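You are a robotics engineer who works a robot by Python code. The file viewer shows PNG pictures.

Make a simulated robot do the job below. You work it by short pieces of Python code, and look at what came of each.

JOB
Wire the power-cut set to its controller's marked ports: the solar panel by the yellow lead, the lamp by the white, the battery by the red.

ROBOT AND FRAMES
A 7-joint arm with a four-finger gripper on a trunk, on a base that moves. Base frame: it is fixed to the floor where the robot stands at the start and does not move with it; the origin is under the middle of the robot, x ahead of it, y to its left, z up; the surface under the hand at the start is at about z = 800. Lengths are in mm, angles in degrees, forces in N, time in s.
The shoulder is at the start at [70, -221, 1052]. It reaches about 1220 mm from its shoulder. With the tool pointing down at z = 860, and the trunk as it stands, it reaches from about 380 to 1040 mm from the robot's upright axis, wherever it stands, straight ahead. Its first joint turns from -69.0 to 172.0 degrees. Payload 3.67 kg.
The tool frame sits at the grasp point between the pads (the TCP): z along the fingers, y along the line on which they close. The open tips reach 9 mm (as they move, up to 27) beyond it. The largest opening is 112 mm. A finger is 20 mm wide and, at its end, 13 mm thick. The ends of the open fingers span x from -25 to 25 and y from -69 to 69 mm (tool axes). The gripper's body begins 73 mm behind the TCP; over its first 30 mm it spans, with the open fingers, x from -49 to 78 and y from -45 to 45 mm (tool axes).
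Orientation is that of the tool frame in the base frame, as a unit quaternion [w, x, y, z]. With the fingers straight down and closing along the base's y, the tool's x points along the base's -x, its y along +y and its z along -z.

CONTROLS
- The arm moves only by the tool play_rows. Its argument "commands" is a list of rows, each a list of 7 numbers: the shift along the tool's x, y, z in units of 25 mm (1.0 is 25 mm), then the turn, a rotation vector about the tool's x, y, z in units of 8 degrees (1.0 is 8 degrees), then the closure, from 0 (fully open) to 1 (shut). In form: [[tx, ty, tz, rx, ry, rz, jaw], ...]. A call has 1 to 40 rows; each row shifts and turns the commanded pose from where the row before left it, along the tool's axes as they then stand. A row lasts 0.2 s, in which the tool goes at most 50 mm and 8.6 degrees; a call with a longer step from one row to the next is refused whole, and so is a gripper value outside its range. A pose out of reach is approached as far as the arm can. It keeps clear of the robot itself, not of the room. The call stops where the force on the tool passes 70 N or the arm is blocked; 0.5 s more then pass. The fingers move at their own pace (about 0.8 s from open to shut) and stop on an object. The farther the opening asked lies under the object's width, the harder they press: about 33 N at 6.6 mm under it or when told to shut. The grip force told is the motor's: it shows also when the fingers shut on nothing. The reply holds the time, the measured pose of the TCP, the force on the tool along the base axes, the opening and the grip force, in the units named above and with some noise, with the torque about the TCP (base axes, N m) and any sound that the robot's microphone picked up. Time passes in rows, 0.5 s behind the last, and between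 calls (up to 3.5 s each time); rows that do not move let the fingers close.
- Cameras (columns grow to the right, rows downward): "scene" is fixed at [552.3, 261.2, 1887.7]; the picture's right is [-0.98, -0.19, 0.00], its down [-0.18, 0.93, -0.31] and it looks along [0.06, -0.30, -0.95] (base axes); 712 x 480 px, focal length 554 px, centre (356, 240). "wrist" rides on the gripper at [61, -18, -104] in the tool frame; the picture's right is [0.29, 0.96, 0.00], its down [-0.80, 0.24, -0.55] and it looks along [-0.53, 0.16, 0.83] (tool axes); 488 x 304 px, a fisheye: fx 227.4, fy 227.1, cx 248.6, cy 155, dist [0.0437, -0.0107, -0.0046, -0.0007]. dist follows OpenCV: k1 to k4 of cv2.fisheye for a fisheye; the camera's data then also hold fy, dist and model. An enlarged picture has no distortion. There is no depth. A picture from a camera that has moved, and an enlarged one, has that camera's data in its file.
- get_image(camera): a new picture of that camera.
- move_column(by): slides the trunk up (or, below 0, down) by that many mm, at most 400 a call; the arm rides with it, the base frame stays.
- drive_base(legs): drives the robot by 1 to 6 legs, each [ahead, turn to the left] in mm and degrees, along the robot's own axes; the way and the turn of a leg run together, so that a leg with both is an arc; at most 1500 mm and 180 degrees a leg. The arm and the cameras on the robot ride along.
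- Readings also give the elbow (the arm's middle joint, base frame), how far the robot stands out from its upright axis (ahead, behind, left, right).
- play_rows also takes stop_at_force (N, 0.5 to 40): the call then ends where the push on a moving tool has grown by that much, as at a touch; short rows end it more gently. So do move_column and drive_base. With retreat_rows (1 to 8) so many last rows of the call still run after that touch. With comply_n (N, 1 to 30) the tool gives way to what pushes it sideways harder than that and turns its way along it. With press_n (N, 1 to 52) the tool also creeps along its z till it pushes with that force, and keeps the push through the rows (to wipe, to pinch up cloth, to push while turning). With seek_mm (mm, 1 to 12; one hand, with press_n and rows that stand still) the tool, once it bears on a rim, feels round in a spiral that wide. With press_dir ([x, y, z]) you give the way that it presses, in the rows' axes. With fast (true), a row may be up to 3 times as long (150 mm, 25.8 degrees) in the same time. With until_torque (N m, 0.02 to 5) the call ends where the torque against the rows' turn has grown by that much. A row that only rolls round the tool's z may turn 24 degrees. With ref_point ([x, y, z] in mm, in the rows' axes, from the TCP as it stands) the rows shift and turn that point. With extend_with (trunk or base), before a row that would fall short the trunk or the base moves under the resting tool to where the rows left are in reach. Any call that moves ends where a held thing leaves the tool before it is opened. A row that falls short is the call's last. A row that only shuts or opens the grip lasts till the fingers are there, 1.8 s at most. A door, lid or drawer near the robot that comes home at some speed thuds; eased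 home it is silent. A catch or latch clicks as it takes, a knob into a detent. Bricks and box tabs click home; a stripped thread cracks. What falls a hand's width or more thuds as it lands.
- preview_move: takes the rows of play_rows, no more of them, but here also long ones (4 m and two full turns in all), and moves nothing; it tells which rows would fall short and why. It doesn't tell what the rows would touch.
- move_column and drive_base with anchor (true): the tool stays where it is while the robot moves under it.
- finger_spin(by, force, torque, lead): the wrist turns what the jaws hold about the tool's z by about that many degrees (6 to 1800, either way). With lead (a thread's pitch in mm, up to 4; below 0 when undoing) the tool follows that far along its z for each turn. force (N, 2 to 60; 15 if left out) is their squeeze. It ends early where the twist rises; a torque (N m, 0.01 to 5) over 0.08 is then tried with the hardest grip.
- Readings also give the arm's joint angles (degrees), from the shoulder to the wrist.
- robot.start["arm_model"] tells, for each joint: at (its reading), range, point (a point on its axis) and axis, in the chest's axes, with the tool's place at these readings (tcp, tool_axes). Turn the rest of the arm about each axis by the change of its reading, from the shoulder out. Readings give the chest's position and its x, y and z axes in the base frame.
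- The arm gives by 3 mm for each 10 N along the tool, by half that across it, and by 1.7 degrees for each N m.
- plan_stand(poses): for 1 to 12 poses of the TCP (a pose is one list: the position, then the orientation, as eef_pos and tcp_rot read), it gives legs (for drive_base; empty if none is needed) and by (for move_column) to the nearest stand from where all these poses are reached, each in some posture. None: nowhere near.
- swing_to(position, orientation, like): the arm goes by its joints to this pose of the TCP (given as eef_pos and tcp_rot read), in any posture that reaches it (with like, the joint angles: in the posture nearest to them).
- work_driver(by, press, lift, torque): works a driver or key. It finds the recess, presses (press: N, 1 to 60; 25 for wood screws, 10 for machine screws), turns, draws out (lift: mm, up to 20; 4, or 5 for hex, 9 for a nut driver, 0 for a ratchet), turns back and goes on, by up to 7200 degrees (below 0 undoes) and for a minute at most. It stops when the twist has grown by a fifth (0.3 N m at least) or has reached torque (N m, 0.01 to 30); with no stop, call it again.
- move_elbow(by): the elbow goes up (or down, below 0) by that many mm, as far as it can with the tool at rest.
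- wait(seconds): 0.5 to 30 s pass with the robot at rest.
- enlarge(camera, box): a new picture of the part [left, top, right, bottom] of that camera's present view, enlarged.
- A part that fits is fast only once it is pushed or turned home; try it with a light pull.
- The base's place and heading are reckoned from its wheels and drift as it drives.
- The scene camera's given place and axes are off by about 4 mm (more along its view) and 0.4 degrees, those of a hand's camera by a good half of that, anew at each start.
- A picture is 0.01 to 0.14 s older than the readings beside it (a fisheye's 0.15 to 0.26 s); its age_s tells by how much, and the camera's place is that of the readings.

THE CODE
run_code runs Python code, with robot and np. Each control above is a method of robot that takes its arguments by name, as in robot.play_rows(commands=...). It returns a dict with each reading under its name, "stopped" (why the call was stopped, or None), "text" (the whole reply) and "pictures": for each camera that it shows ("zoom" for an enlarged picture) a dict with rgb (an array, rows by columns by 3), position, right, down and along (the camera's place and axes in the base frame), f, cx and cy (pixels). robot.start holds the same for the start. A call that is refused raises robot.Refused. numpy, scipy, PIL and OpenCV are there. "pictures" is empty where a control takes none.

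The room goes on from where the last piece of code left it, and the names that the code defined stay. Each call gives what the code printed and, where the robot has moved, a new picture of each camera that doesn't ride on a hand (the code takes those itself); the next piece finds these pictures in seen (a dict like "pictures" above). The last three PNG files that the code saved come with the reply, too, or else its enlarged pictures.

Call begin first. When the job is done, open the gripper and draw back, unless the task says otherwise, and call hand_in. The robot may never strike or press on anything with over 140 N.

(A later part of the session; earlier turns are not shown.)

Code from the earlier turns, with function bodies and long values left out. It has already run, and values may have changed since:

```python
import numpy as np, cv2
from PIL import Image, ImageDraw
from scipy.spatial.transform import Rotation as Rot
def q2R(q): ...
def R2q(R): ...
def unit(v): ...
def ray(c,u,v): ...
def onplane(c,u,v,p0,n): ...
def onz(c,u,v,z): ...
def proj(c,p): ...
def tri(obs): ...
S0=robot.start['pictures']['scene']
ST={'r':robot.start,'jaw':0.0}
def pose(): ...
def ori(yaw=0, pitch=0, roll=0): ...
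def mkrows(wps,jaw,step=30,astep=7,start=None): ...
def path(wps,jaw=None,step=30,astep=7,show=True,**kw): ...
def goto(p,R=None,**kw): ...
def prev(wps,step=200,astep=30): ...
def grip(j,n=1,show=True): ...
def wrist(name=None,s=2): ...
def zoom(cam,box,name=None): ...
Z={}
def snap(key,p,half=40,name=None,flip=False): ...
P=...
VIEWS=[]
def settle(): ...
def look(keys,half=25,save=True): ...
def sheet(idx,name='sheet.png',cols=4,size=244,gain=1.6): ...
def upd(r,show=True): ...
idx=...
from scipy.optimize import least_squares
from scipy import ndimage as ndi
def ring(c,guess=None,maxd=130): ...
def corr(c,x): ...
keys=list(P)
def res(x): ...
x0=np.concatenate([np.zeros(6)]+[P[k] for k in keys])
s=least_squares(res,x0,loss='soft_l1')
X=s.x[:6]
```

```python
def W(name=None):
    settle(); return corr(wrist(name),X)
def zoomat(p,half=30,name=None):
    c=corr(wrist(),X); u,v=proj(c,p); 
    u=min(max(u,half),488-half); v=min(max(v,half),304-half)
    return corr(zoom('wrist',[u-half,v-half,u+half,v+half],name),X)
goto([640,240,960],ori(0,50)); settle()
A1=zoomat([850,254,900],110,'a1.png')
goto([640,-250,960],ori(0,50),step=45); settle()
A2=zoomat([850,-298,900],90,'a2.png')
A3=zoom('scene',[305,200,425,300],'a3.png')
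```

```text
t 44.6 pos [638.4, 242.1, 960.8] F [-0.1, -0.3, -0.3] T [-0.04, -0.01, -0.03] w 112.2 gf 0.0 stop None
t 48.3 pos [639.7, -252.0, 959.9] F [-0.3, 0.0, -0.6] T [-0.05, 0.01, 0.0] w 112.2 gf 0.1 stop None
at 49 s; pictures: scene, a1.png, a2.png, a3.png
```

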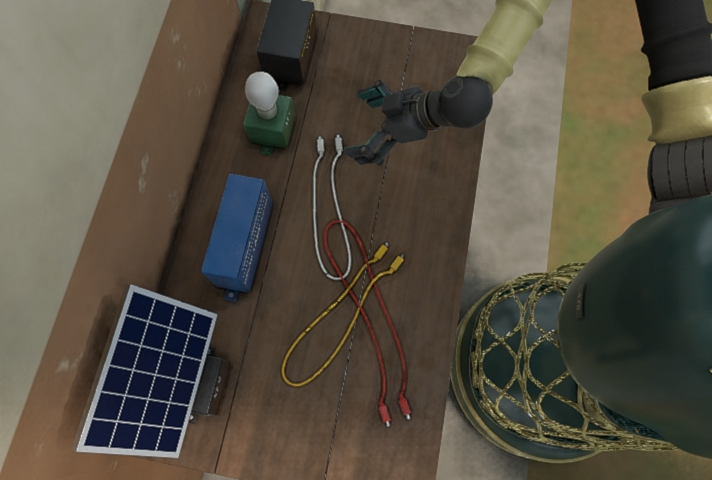

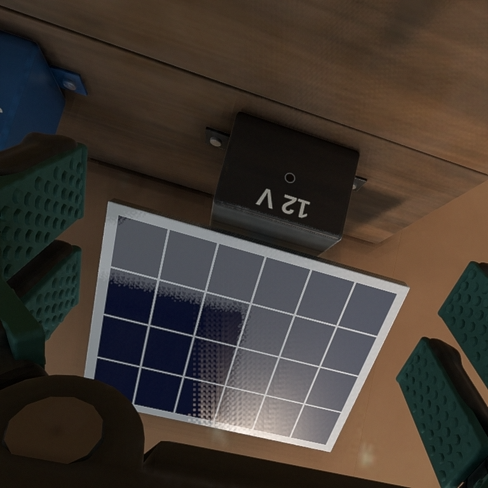

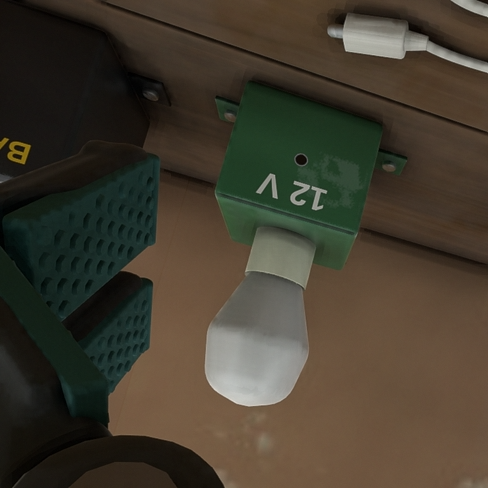

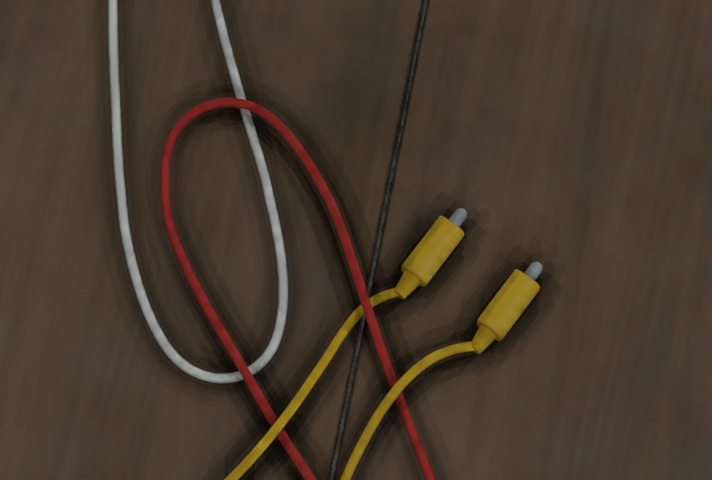

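```python
print('panel FR',tri([(A1,109,202),(S0,216.5,314.5)]))
print('panel FL',tri([(A1,409,288),(S0,178.5,457)]))
print('panel BL',tri([(A1,331,451),(S0,77,450)]))
for uv in [(238,112),(359,152),(215,202),(342,238)]: print('panbox',onplane(A1,*uv,P['pan'],[1,0,0]))
for uv in [(247,81),(383,125),(216,192),(358,233)]: print('lampbox',onplane(A2,*uv,P['lamp'],[1,0,0]))
pb,e=tri([(A2,257,357),(S0,261,89)]); print('bulb',pb,e,52*np.linalg.norm(pb-A2['position'])/A2['f'])
c=corr(Z['c1'],X)
for uv in [(80,144),(465,252),(451,459)]: print('ctrl',onplane(c,*uv,P['cl'],[1,0,0]))
print('bat top',onplane(S0,301,58,P['bat'],[1,0,0]))
A4=zoom('scene',[305,245,425,345],'a4.png')
A5=zoom('scene',[340,370,440,440],'a5.png')
```

```text
panel FR (array([836.17, 137.6 , 887.65]), [2.77, 2.77])
panel FL (array([832.3 , 381.53, 889.55]), [1.18, 1.18])
panel BL (array([ 932.67,  382.8 , 1045.47]), [2.14, 2.14])
panbox [804.91 215.13 807.21]
panbox [804.91 308.74 806.88]
panbox [804.91 215.62 876.06]
panbox [804.91 310.14 874.89]
lampbox [ 808.05 -337.94  806.5 ]
lampbox [ 808.05 -256.66  806.  ]
lampbox [ 808.05 -337.56  874.89]
lampbox [ 808.05 -255.66  874.58]
bulb [ 849.53 -296.89  956.32] [0.45, 0.45] 33.85701702981804
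ctrl [ 807.64 -123.16  804.12]
ctrl [807.64  69.99 803.36]
ctrl [807.64  70.83 916.43]
bat top [ 809.5  -435.57  877.2 ]
at 49 s; pictures: a4.png, a5.png
```

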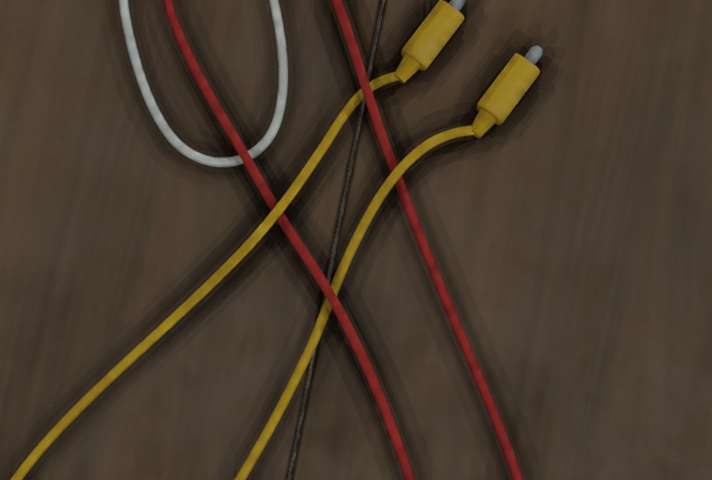

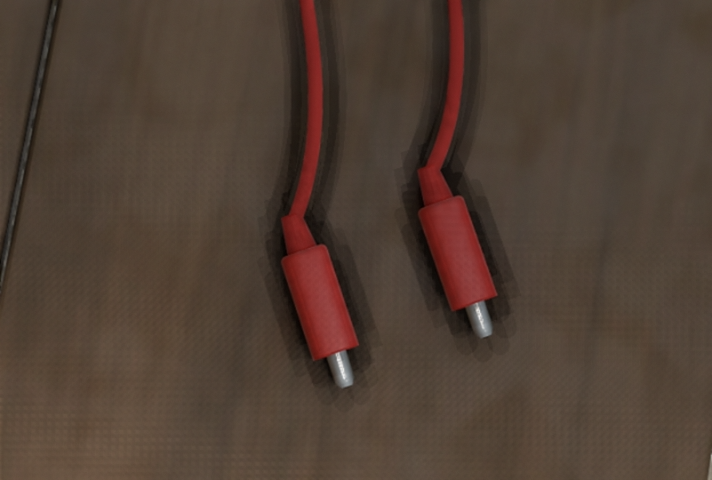

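```python
goto([520,-260,900],ori(0,0))
for j in (0.6,0.75,0.87,1.0):
    grip(j,2); 
    if j in(0.75,1.0): wrist(f'g{j}.png')
goto([520,-260,850],ori(0,0),jaw=0.87)
p,R=pose()
r=goto([520,-260,815],ori(0,0),step=2,stop_at_force=3)
upd(robot.wait(seconds=0.5))
G1=zoom('scene',[370,100,490,200],'g2.png')
```

```text
t 51.6 pos [520.3, -260.9, 898.9] F [0.2, -0.3, 0.0] T [0.01, 0.01, -0.02] w 112.2 gf 0.0 stop None
t 52.5 pos [520.3, -260.5, 898.8] F [-0.1, 0.2, -0.3] T [0.02, 0.0, 0.01] w 44.1 gf 0.0 stop None
   >> mean force: [0.01, 0.17, -0.32]
t 53.3 pos [520.4, -261.0, 898.5] F [0.8, 1.2, 0.3] T [0.04, -0.03, -0.04] w 27.5 gf 0.1 stop None
   >> mean force: [0.03, 0.0, 0.05]
t 54.1 pos [520.4, -260.6, 899.2] F [0.1, -0.1, 0.6] T [-0.04, 0.01, 0.02] w 14.7 gf 0.1 stop None
   >> mean force: [-0.16, 0.1, 0.08]
t 54.9 pos [520.4, -260.6, 898.6] F [0.1, -0.2, 0.6] T [-0.03, -0.01, -0.02] w 0.0 gf 26.9 stop None
   >> mean force: [-0.13, 0.37, 0.01]
t 55.8 pos [519.4, -260.4, 851.2] F [-0.1, 0.1, 0.4] T [0.01, 0.01, 0.03] w 14.6 gf 0.0 stop None
t 59.3 pos [519.3, -260.1, 827.8] F [-0.5, -0.1, 0.3] T [-0.01, -0.02, 0.02] w 14.6 gf 0.1 stop stopped in row 15: the force on the tool changed by as much as was asked; the commanded pose now lies on the row's line, as far along as the tool got
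   >> stopped in row 15: the force on the tool changed by as much as was asked; the commanded pose now lies on the row's line, as far along as the tool got
t 59.9 pos [519.4, -260.1, 827.8] F [0.2, 0.5, 0.1] T [-0.01, -0.02, 0.02] w 14.6 gf 0.0 stop None
   >> mean force: [-0.16, -0.23, 0.1]
at 60 s; pictures: scene, g0.75.png, g1.0.png, g2.png
```

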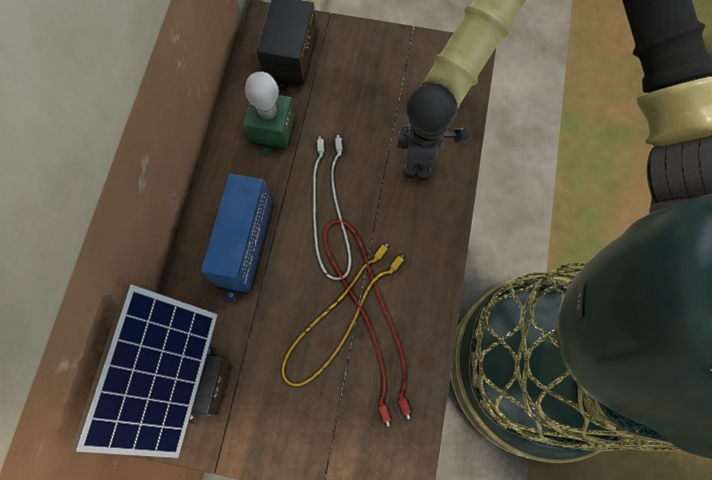

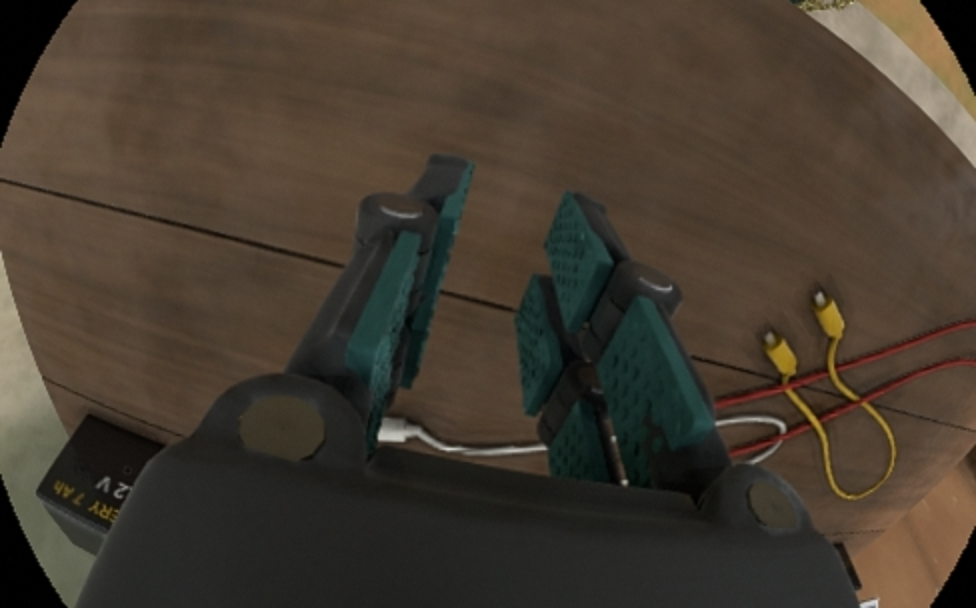

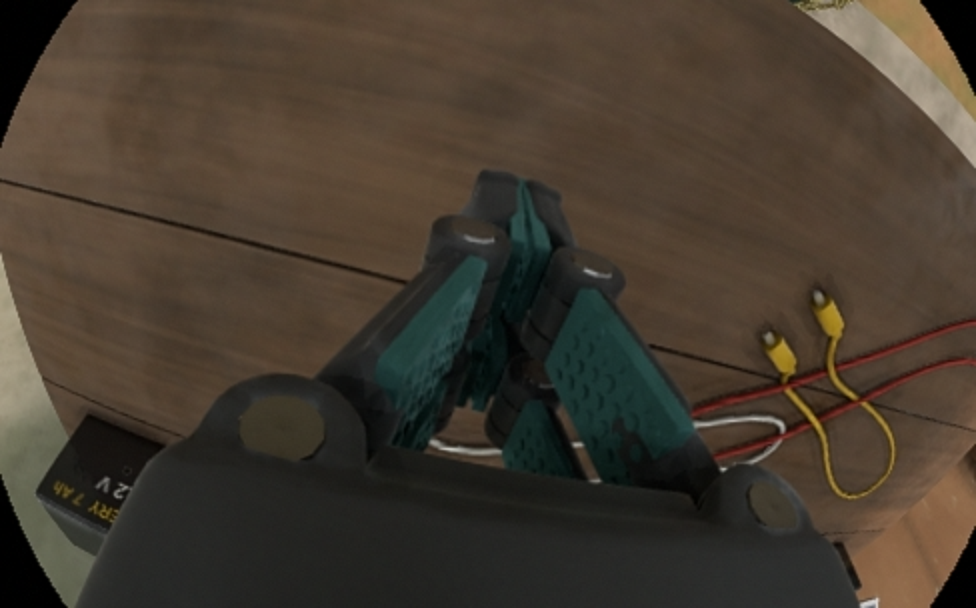

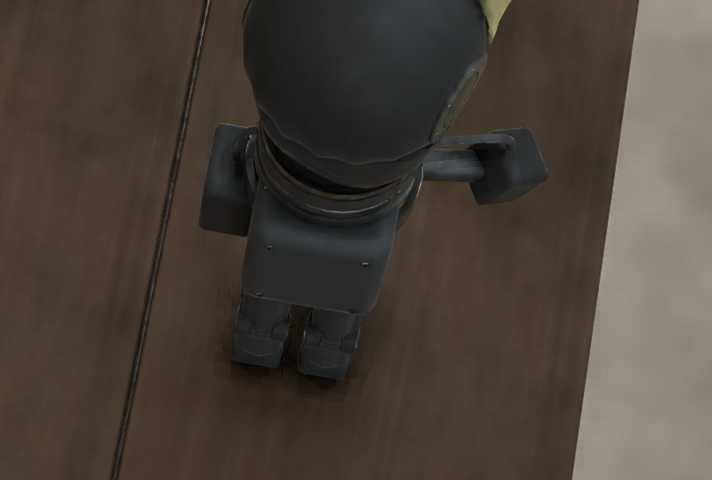

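```python
ZT=802.0
path([([520,-260,880],ori(0,0)),([600,-70,900],ori(-30,0))],jaw=0.0)
settle()
B1=zoomat([547,-55,809],55,'b1.png')
goto([660,-110,900],ori(-90,0)); settle()
B2=zoomat([547,-55,809],45,'b2.png')
B3=zoomat([665,-60,805],75,'b3.png')
print(ST['r']['joint angles'])
```

```text
t 62.2 pos [602.5, -67.7, 897.4] F [-0.5, 0.2, 0.0] T [0.02, -0.01, 0.02] w 112.2 gf 0.1 stop None
t 65.0 pos [658.5, -113.4, 901.0] F [-0.2, 0.0, 0.5] T [-0.02, -0.01, 0.01] w 112.2 gf 0.0 stop None
[134.5, 29.9, 42.2, 114.8, 120.0, 58.5, -29.9]
at 65 s; pictures: scene, b1.png, b2.png, b3.png
```

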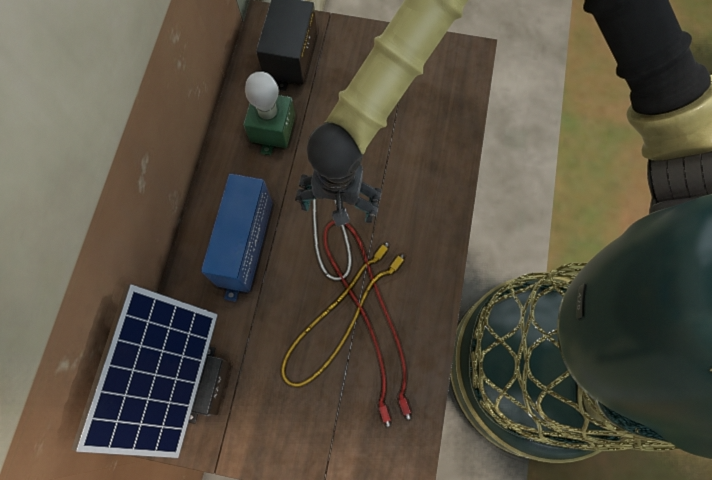

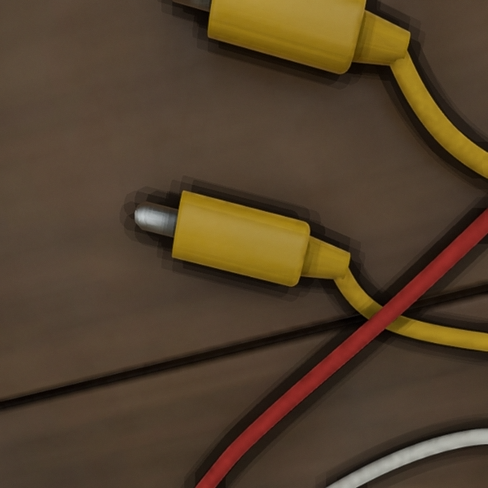

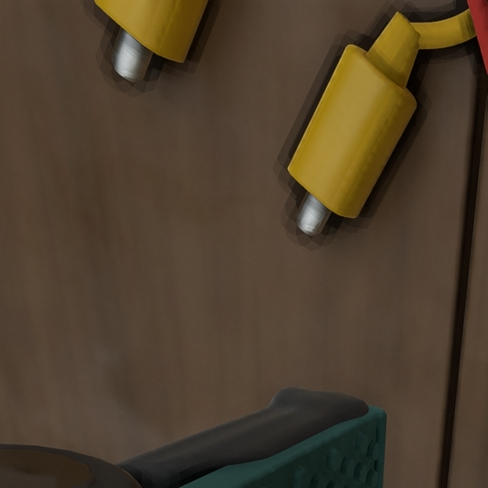

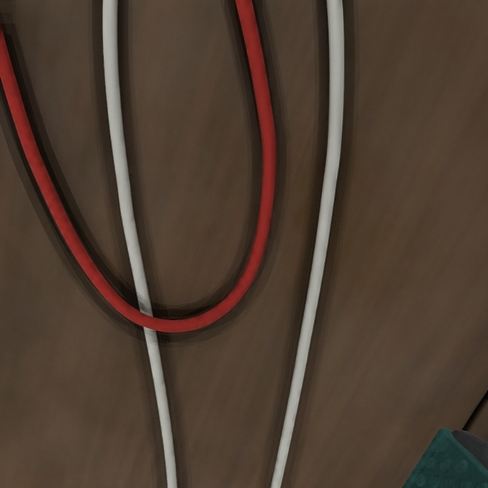

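```python
def projN(c,Pn):
    w=Pn-np.array(c['position']); x,y,z=w@c['right'],w@c['down'],w@c['along']
    if c.get('model')=='fisheye':
        r=np.hypot(x,y)+1e-9; th=np.arctan2(r,z); k=c['dist']
        td=th*(1+k[0]*th**2+k[1]*th**4+k[2]*th**6+k[3]*th**8)
        return c['cx']+c['f']*td*x/r,c['cy']+c['fy']*td*y/r
    return c['cx']+c['f']*x/z,c['cy']+c.get('fy',c['f'])*y/z
def topmap(c,x0,x1,y0,y1,z,s=4,name='map.png',g=20,gain=1.5,marks=()):
    # picture: up = +x, left = +y
    xs=x1-(np.arange(int((x1-x0)*s))+.5)/s; ys=y1-(np.arange(int((y1-y0)*s))+.5)/s
    XX,YY=np.meshgrid(xs,ys,indexing='ij'); u,v=projN(c,np.stack([XX,YY,np.full_like(XX,z)],-1))
    a=cv2.remap(c['rgb'],u.astype(np.float32),v.astype(np.float32),cv2.INTER_CUBIC)
    if name:
        im=Image.fromarray(np.clip(a*gain,0,255).astype(np.uint8)); d=ImageDraw.Draw(im,'RGBA')
        for x in np.arange(np.ceil(x0/g)*g,x1,g): d.line([0,(x1-x)*s,im.size[0],(x1-x)*s],fill=(0,255,255,60)); d.text((0,(x1-x)*s),str(int(x)),fill=(0,255,255))
        for y in np.arange(np.ceil(y0/g)*g,y1,g): d.line([(y1-y)*s,0,(y1-y)*s,im.size[1]],fill=(0,255,255,60)); d.text(((y1-y)*s+2,0),str(int(y)),fill=(0,255,255))
        for m in marks:
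            d.line([((y1-q[1])*s,(x1-q[0])*s) for q in m],fill=(0,255,0,255))
        im.save(name)
    return a,XX,YY
print('tip',tri([(B1,135,215),(B2,308,228)]))
tip=onz(B1,135,215,809); rear=onz(B1,350,264,809); print(tip,rear,np.linalg.norm(tip-rear))
for uv in [(181,191),(173,258),(311,222),(300,287)]: print(onz(B1,*uv,812))
Wc=W()
topmap(Wc,520,740,-160,60,805,s=3,name='map.png')
topmap(B1,535,605,-100,-20,812,s=8,name='map2.png',g=10)
```

```text
tip (array([555.31, -80.99, 805.42]), [0.2, 0.2])
[555.07 -80.25 809.  ] [574.27 -38.4  809.  ] 46.04610829164687
[552.9  -69.51 812.  ]
[564.27 -74.46 812.  ]
[564.23 -45.14 812.  ]
[575.78 -49.67 812.  ]
at 66 s; pictures: scene, map.png, map2.png
```

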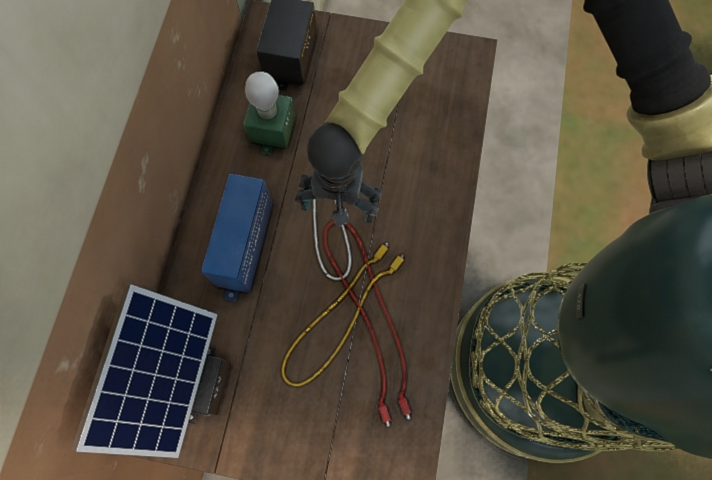

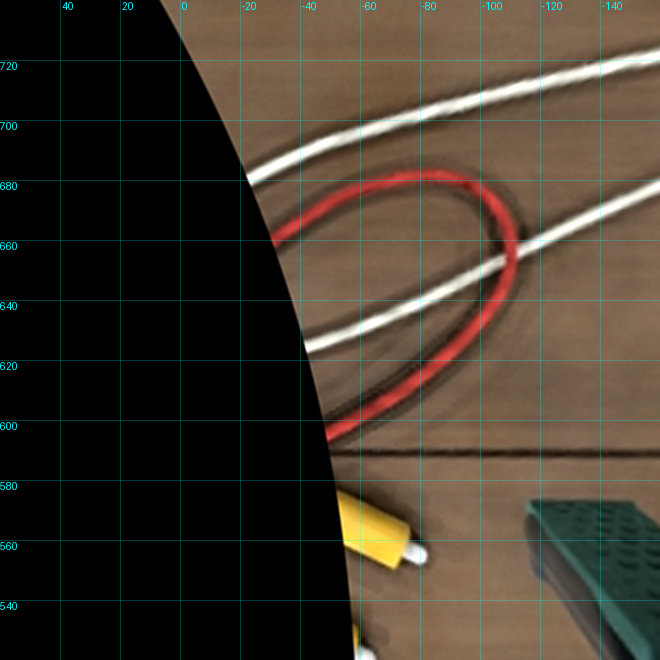

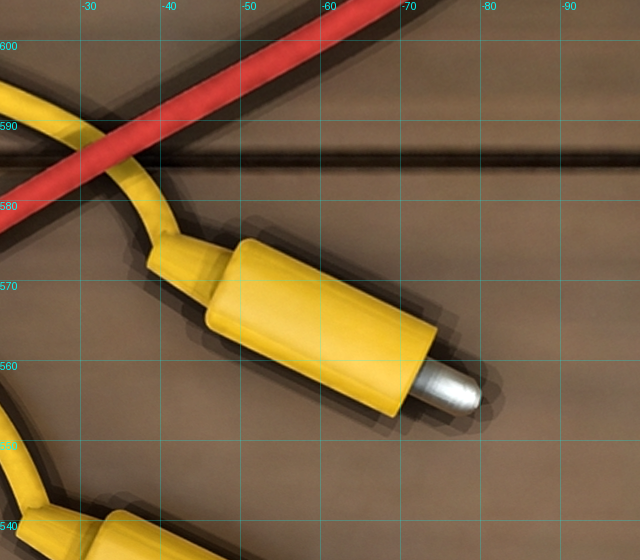

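```python
def jw(w): return float(np.clip(1-w/111.5,0,1))
def err(p,R):
    p0,R0_=pose(); return np.array(p)-p0, np.degrees(Rot.from_matrix(R@R0_.T).as_rotvec())
def fine(p,R,tol=0.5,n=3,show=False):
    for i in range(n):
        settle(); e,a=err(p,R)
        if np.linalg.norm(e)<tol and np.linalg.norm(a)<0.3: break
        goto(p,R,show=False)
    else:
        settle(); e,a=err(p,R)
    if show: print('fine err',e,a)
Rg=ori(-79,0); pg=np.array([677,-72,0.])
goto(pg+[0,0,845],Rg,jaw=jw(14)); grip(jw(14),2); fine(pg+[0,0,845],Rg,show=True)
wrist('w1.png')
r=goto(pg+[0,0,828.5],Rg,step=2,stop_at_force=4)
settle(); print(pose()[0])
zoomat(pg+[0,0,803],80,'w2.png');
```

```text
t 67.0 pos [677.7, -69.9, 846.6] F [-0.1, 0.0, 0.3] T [-0.03, -0.01, -0.01] w 13.5 gf 0.2 stop None
t 67.5 pos [677.9, -70.3, 846.2] F [-0.3, -0.3, 0.3] T [0.01, 0.01, 0.0] w 13.9 gf 0.2 stop None
   >> mean force: [0.62, -0.11, 0.55]
fine err [ 0.   1.4 -1.7] [ 0.32  0.03 -0.28]
t 73.3 pos [677.3, -70.9, 828.4] F [-0.1, -0.8, 2.0] T [-0.05, 0.01, -0.04] w 13.5 gf 0.0 stop None
[677.3 -70.9 828.3]
at 74 s; pictures: scene, w1.png, w2.png
```

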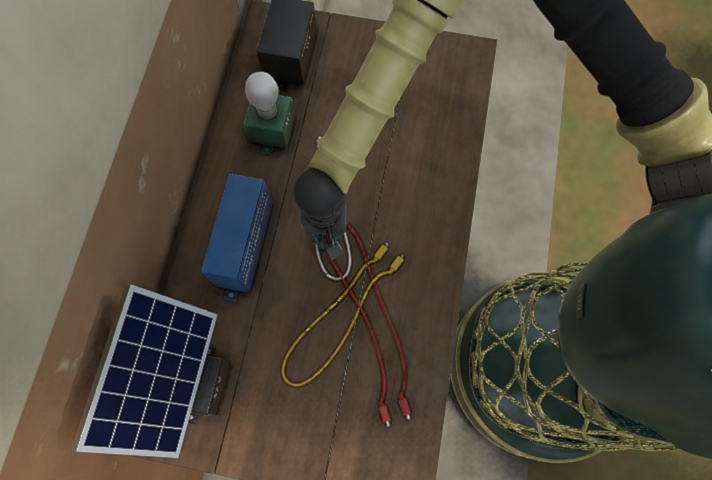

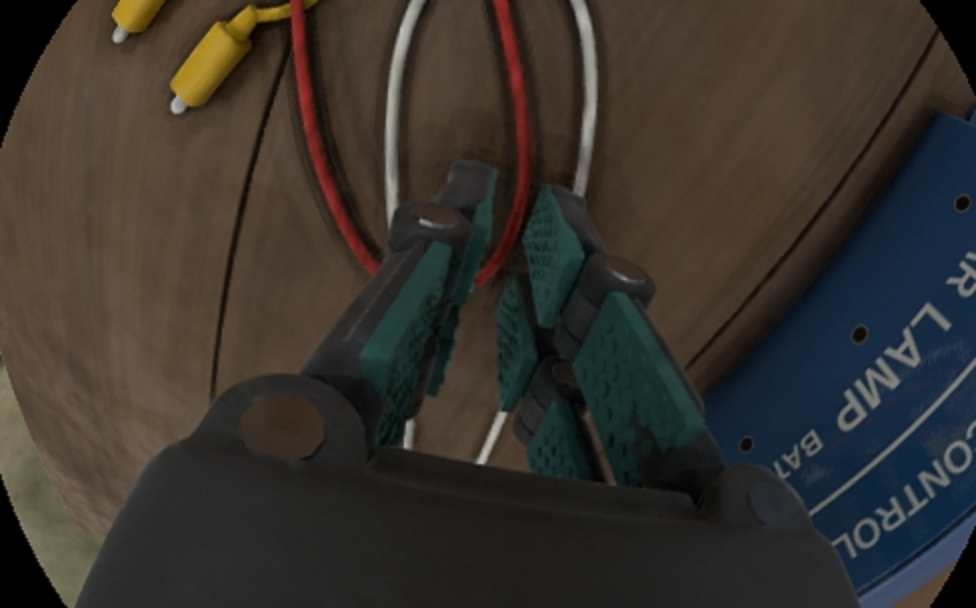

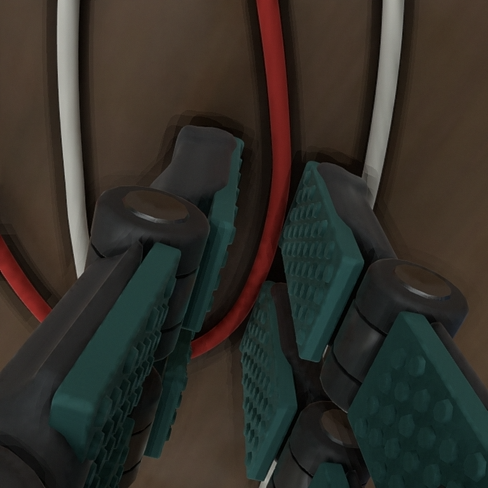

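```python
grip(1.0,2)
p,R=pose()
goto(p+[0,-5,30],Rg,step=6)
wrist('w1.png')
goto([660,-130,930],Rg,step=10)
zoom('scene',[280,180,440,440],'z1.png');
```

```text
t 74.6 pos [676.7, -70.1, 827.6] F [-0.4, -0.2, 2.3] T [-0.01, 0.01, 0.0] w 2.0 gf 33.2 stop None
   >> mean force: [0.27, -0.2, 2.21]
t 76.1 pos [676.3, -76.8, 857.9] F [-1.4, -0.8, 0.4] T [0.0, -0.04, 0.02] w 2.0 gf 32.8 stop None
t 78.9 pos [660.6, -130.7, 928.6] F [-0.5, 0.6, 0.4] T [0.02, -0.04, 0.0] w 2.0 gf 33.3 stop None
at 79 s; pictures: scene, w1.png, z1.png
```

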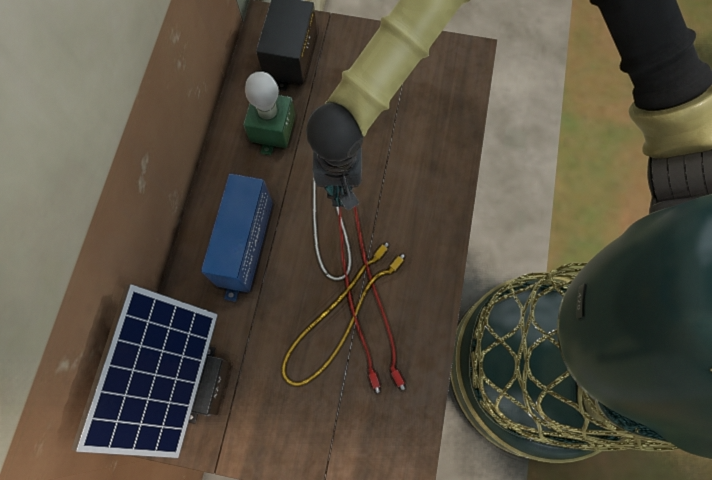

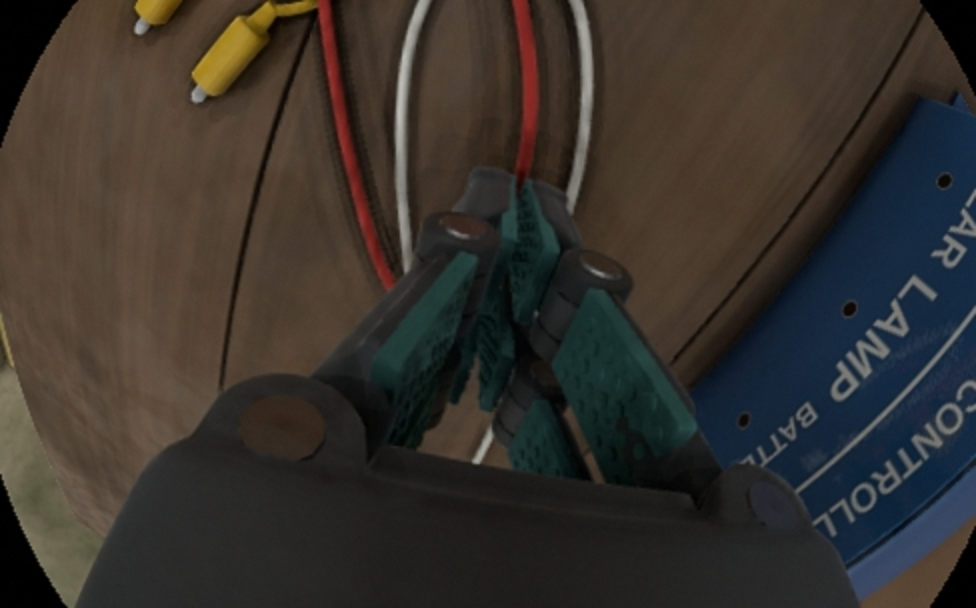

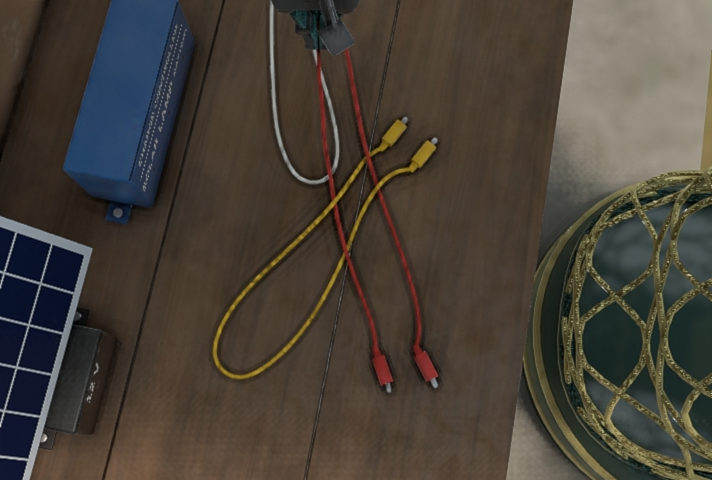

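```python
goto([630,-200,970],Rg,step=8)
zoom('scene',[280,160,440,400],'z1.png')
goto([610,-260,990],Rg,step=8)
zoom('scene',[280,160,440,400],'z2.png');
```

```text
t 81.7 pos [629.6, -199.2, 970.3] F [0.3, 0.0, -0.2] T [0.05, 0.02, 0.01] w 2.0 gf 32.5 stop None
t 84.0 pos [609.2, -259.2, 990.2] F [-1.0, 0.9, -0.3] T [-0.01, -0.03, 0.02] w 2.0 gf 32.9 stop None
at 84 s; pictures: scene, z1.png, z2.png
```

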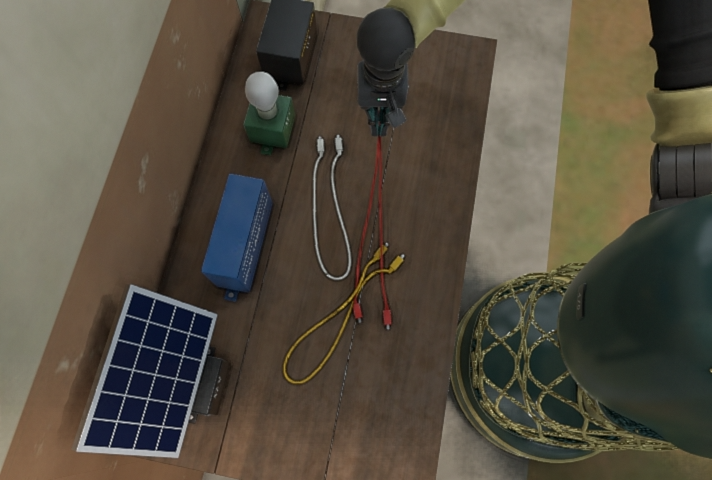

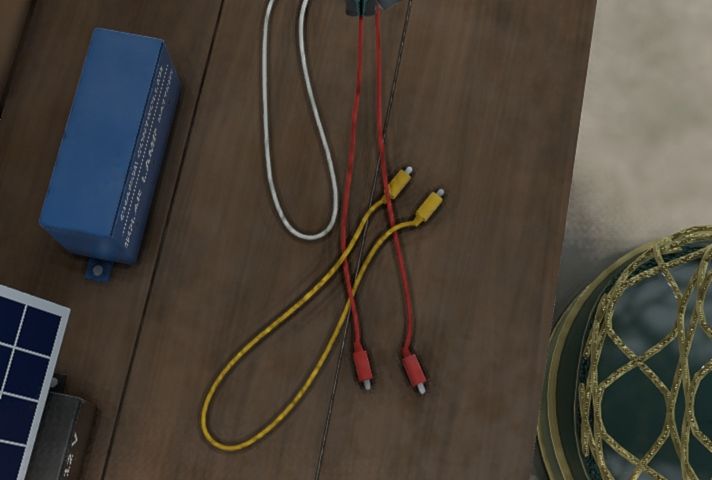

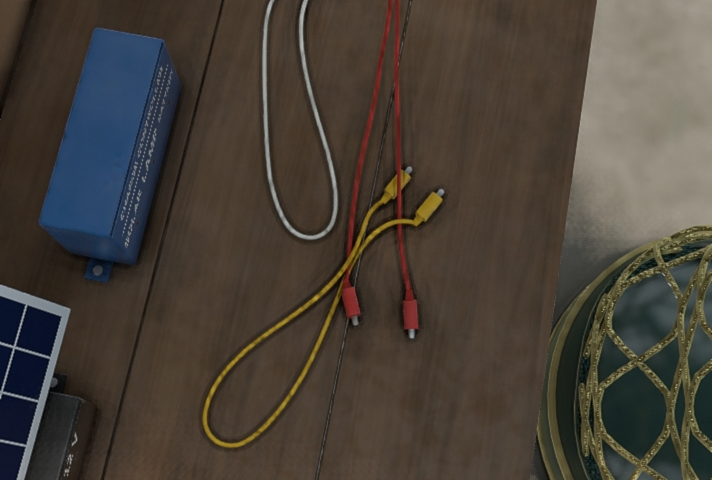

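```python
goto([600,-275,1050],Rg,step=6)
zoom('scene',[310,200,430,340],'z1.png')
goto([590,-290,1100],Rg,step=6)
zoom('scene',[310,200,430,340],'z2.png');
```

```text
t 86.8 pos [599.5, -274.4, 1050.8] F [-1.0, -0.2, 0.1] T [0.02, -0.03, -0.01] w 2.0 gf 32.9 stop None
t 89.0 pos [592.7, -289.8, 1100.6] F [-0.6, 0.5, -0.9] T [0.0, -0.03, -0.02] w 2.0 gf 32.1 stop None
at 89 s; pictures: scene, z1.png, z2.png
```

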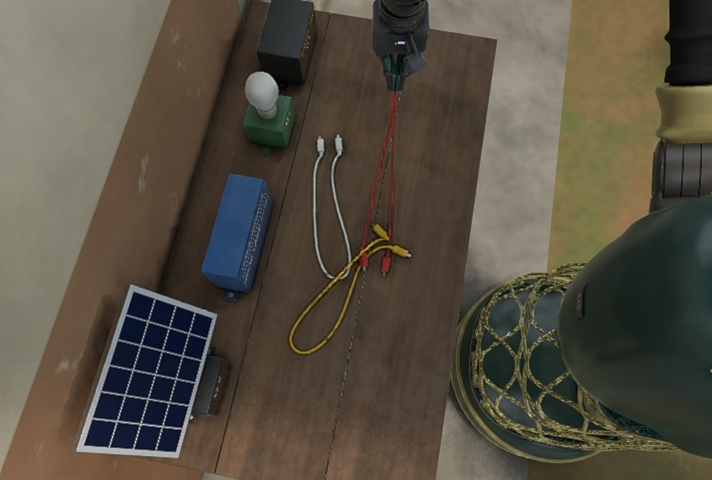

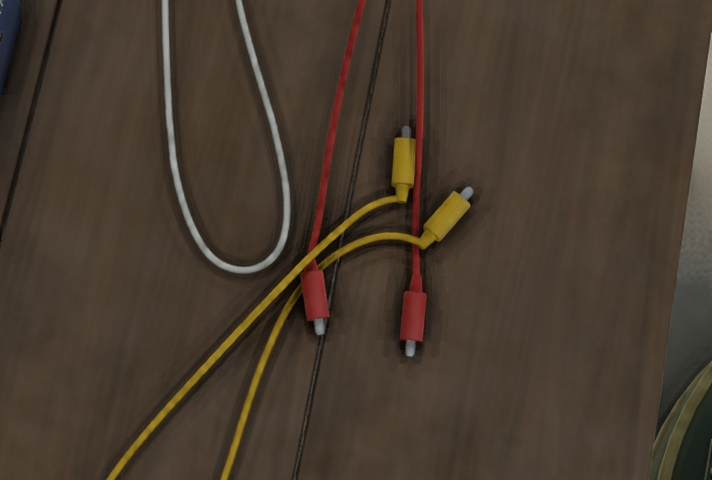

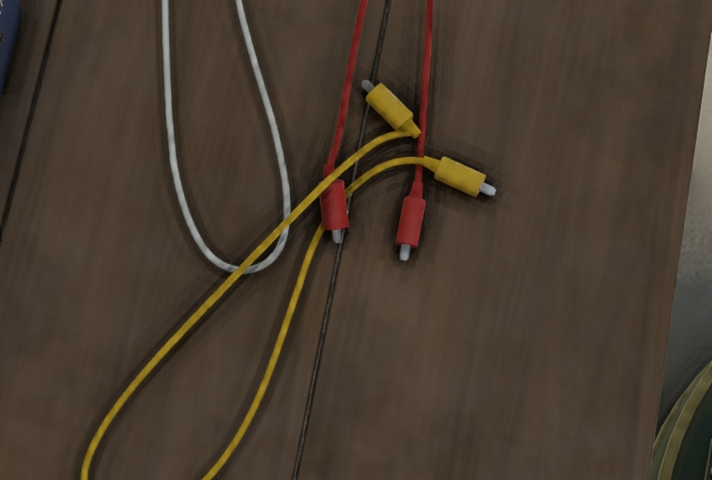

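```python
goto([530,-200,1160],Rg,step=8)
zoom('scene',[310,180,450,320],'z1.png')
goto([490,-170,1190],Rg,step=6)
zoom('scene',[310,180,450,320],'z2.png');
```

```text
t 93.0 pos [530.1, -201.7, 1159.9] F [0.4, -0.3, -0.1] T [-0.04, 0.01, 0.0] w 2.0 gf 32.1 stop None
t 96.1 pos [487.7, -168.1, 1187.4] F [-0.3, -1.0, 0.3] T [0.0, -0.03, 0.02] w 2.0 gf 32.2 stop None
at 97 s; pictures: scene, z1.png, z2.png
```

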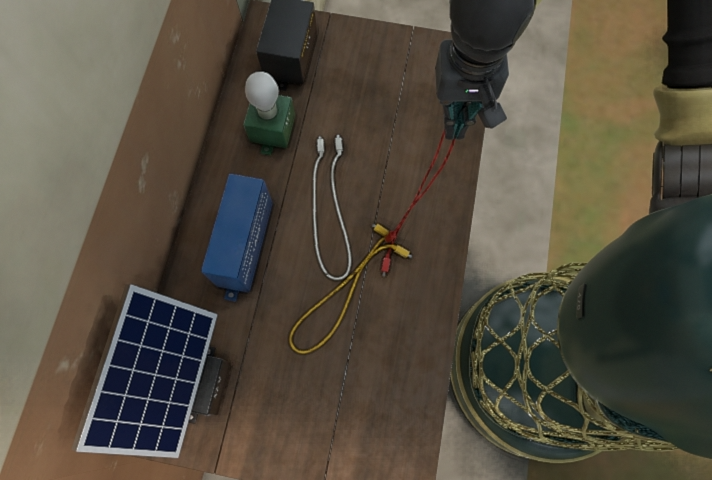

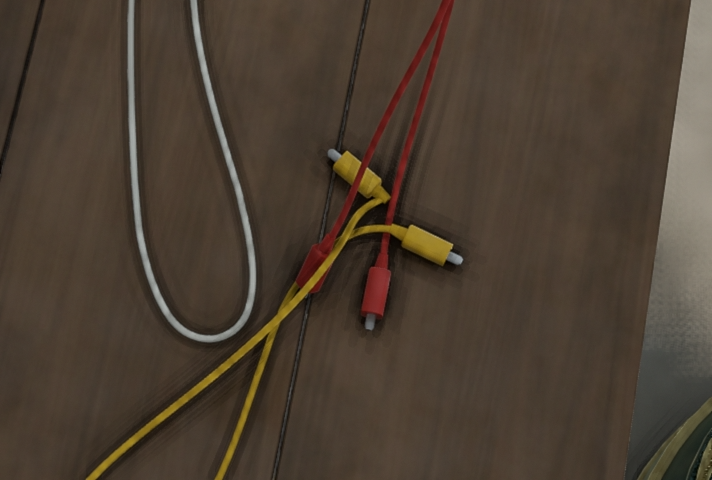

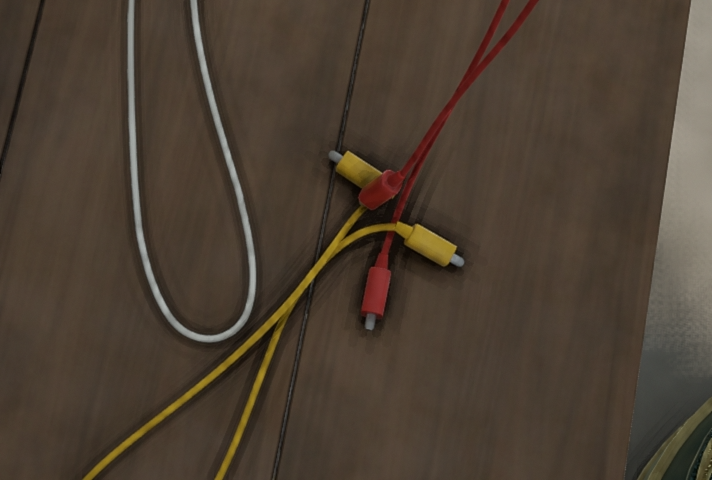

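```python
goto([490,-150,1260],Rg,step=6)
zoom('scene',[320,160,480,320],'z1.png')
goto([490,-150,1320],Rg,step=6)
zoom('scene',[320,160,480,320],'z2.png');
print(ST['r']['joint angles'])
```

```text
t 100.3 pos [491.1, -152.5, 1260.6] F [0.4, 0.8, -0.1] T [-0.01, 0.01, -0.02] w 2.0 gf 33.5 stop None
t 103.8 pos [489.8, -147.7, 1319.9] F [0.1, 1.4, -0.7] T [-0.02, -0.01, -0.01] w 2.0 gf 32.9 stop None
[157.6, 41.9, 66.6, 107.9, 142.6, 100.5, -40.9]
at 105 s; pictures: scene, z1.png, z2.png
```

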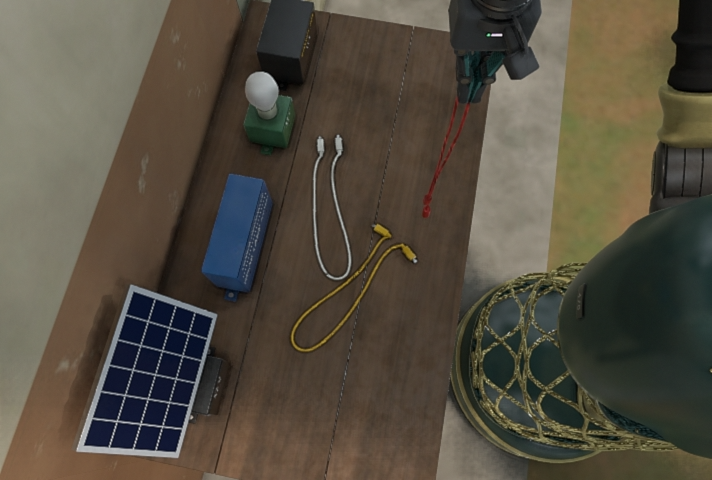

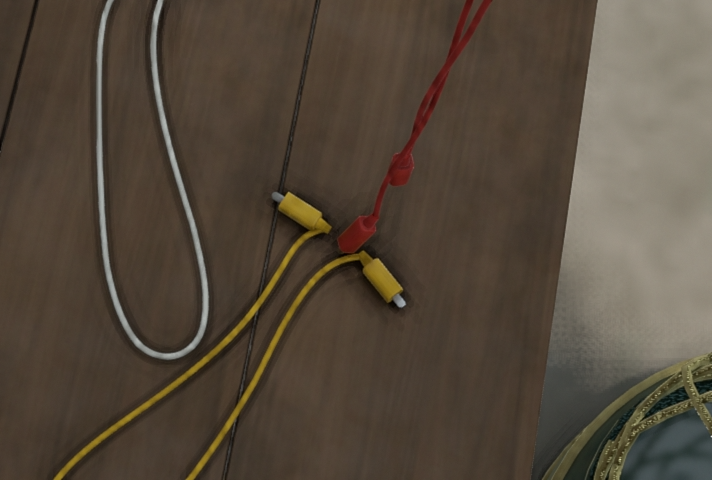

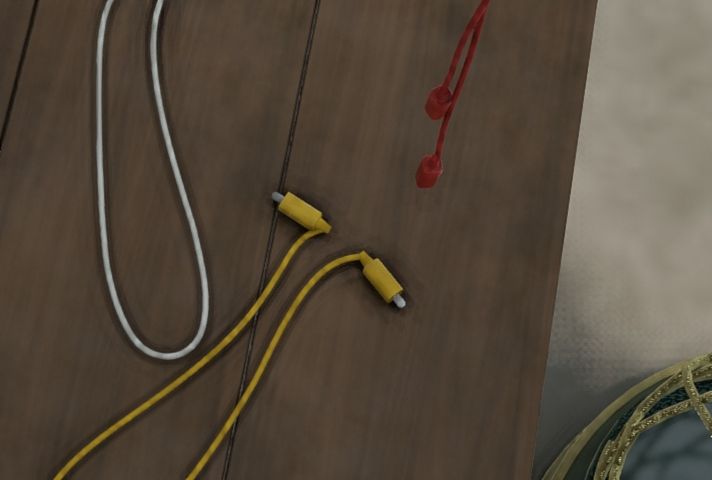

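```python
for uv in [(496,39),(437,478),(330,13),(480,170)]: print(onz(S0,*uv,800))
wps=[([640,-470,1320],ori(-15,0)),([640,-470,1275],ori(-15,0)),([510,-470,1195],ori(-15,0)),([470,-190,850],ori(-15,0))]
prev(wps)
```

```text
[ 394.38 -627.44  800.  ]
[388.18 334.86 800.  ]
[ 789.57 -624.38  800.  ]
[ 388.8 -287.6  800. ]
every row is in reach
at 107 s; pictures: scene
```

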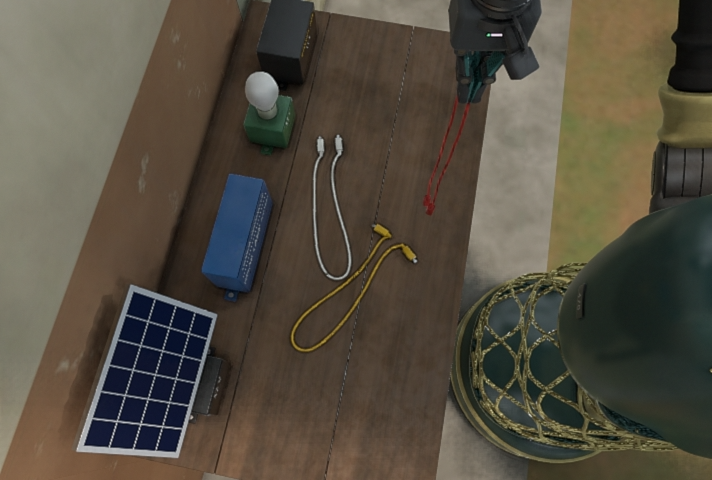

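```python
goto([640,-490,1320],ori(-15,0),step=12,astep=3)
upd(robot.wait(seconds=2))
zoom('scene',[300,0,500,140],'z1.png')
path([([635,-490,1275],ori(-15,0)),([520,-490,1200],ori(-15,0))],step=7)
zoom('scene',[300,0,500,140],'z2.png')
wrist('w1.png');
```

```text
t 114.8 pos [638.8, -490.2, 1322.9] F [-0.5, -1.5, -0.7] T [0.0, 0.0, -0.02] w 2.4 gf 32.4 stop None
t 117.2 pos [639.4, -489.2, 1322.9] F [1.2, 0.8, -0.9] T [0.0, 0.01, -0.05] w 1.7 gf 32.7 stop None
   >> mean force: [0.12, -0.1, -0.26]
t 124.0 pos [519.2, -494.1, 1197.7] F [1.2, 0.1, -0.1] T [0.0, 0.02, -0.02] w 1.7 gf 33.0 stop None
at 125 s; pictures: scene, z1.png, z2.png, w1.png
```

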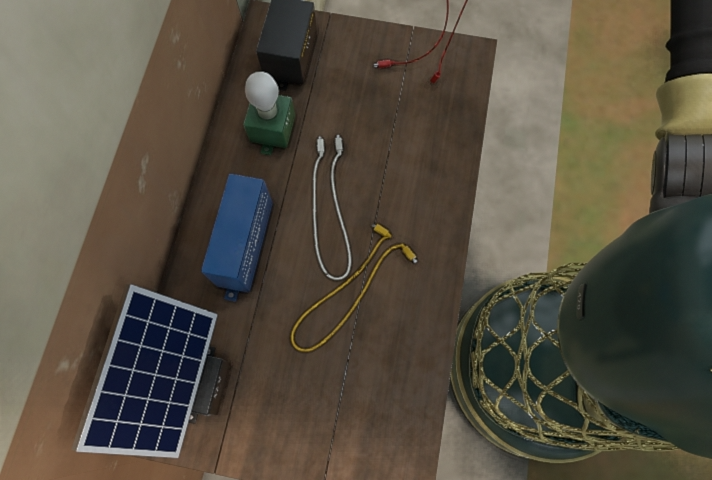

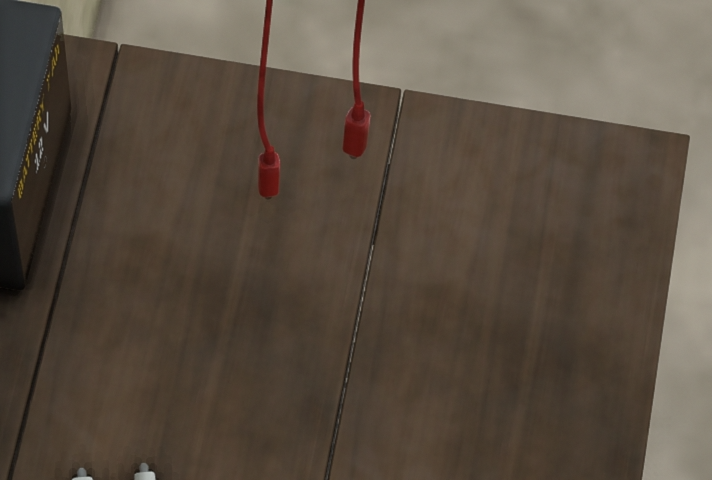

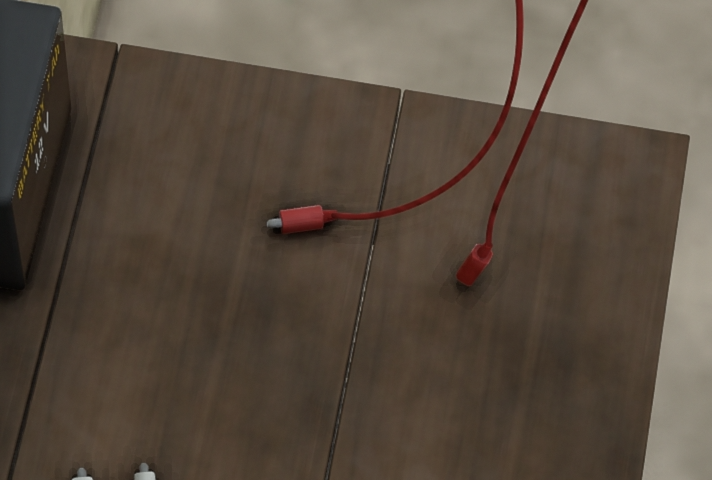

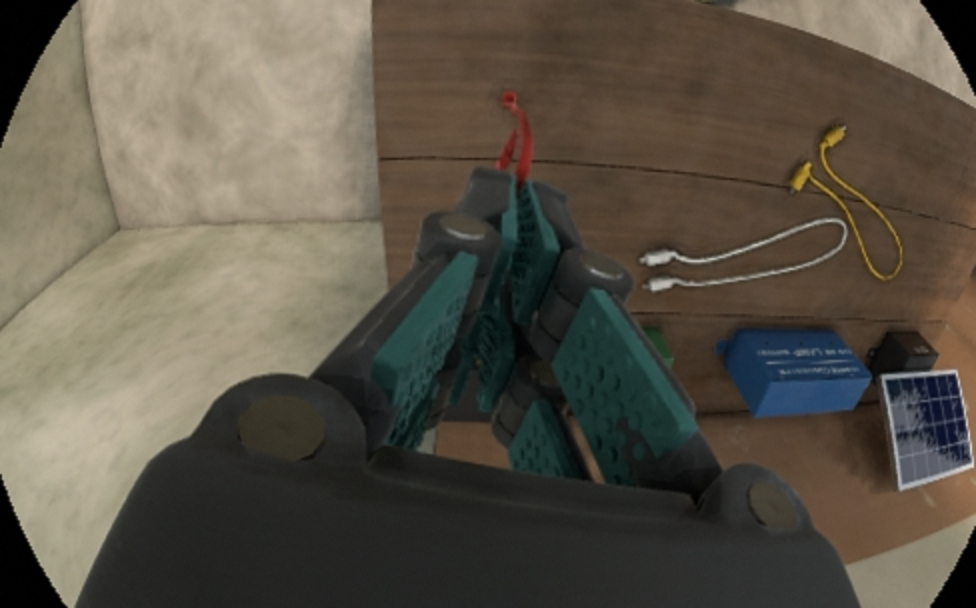

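```python
path([([480,-450,1150],ori(-15,0)),([470,-330,1010],ori(-15,0))],step=8)
zoom('scene',[340,0,540,200],'z1.png')
path([([470,-200,860],ori(-15,0))],step=8)
wrist('w1.png');
```

```text
t 132.0 pos [468.9, -330.5, 1012.4] F [-0.1, 0.0, -0.2] T [-0.01, -0.01, 0.01] w 1.7 gf 32.9 stop None
t 138.3 pos [470.2, -200.3, 855.2] F [0.5, 0.2, -0.3] T [0.04, 0.0, -0.01] w 1.7 gf 33.2 stop None
at 138 s; pictures: scene, z1.png, w1.png
```

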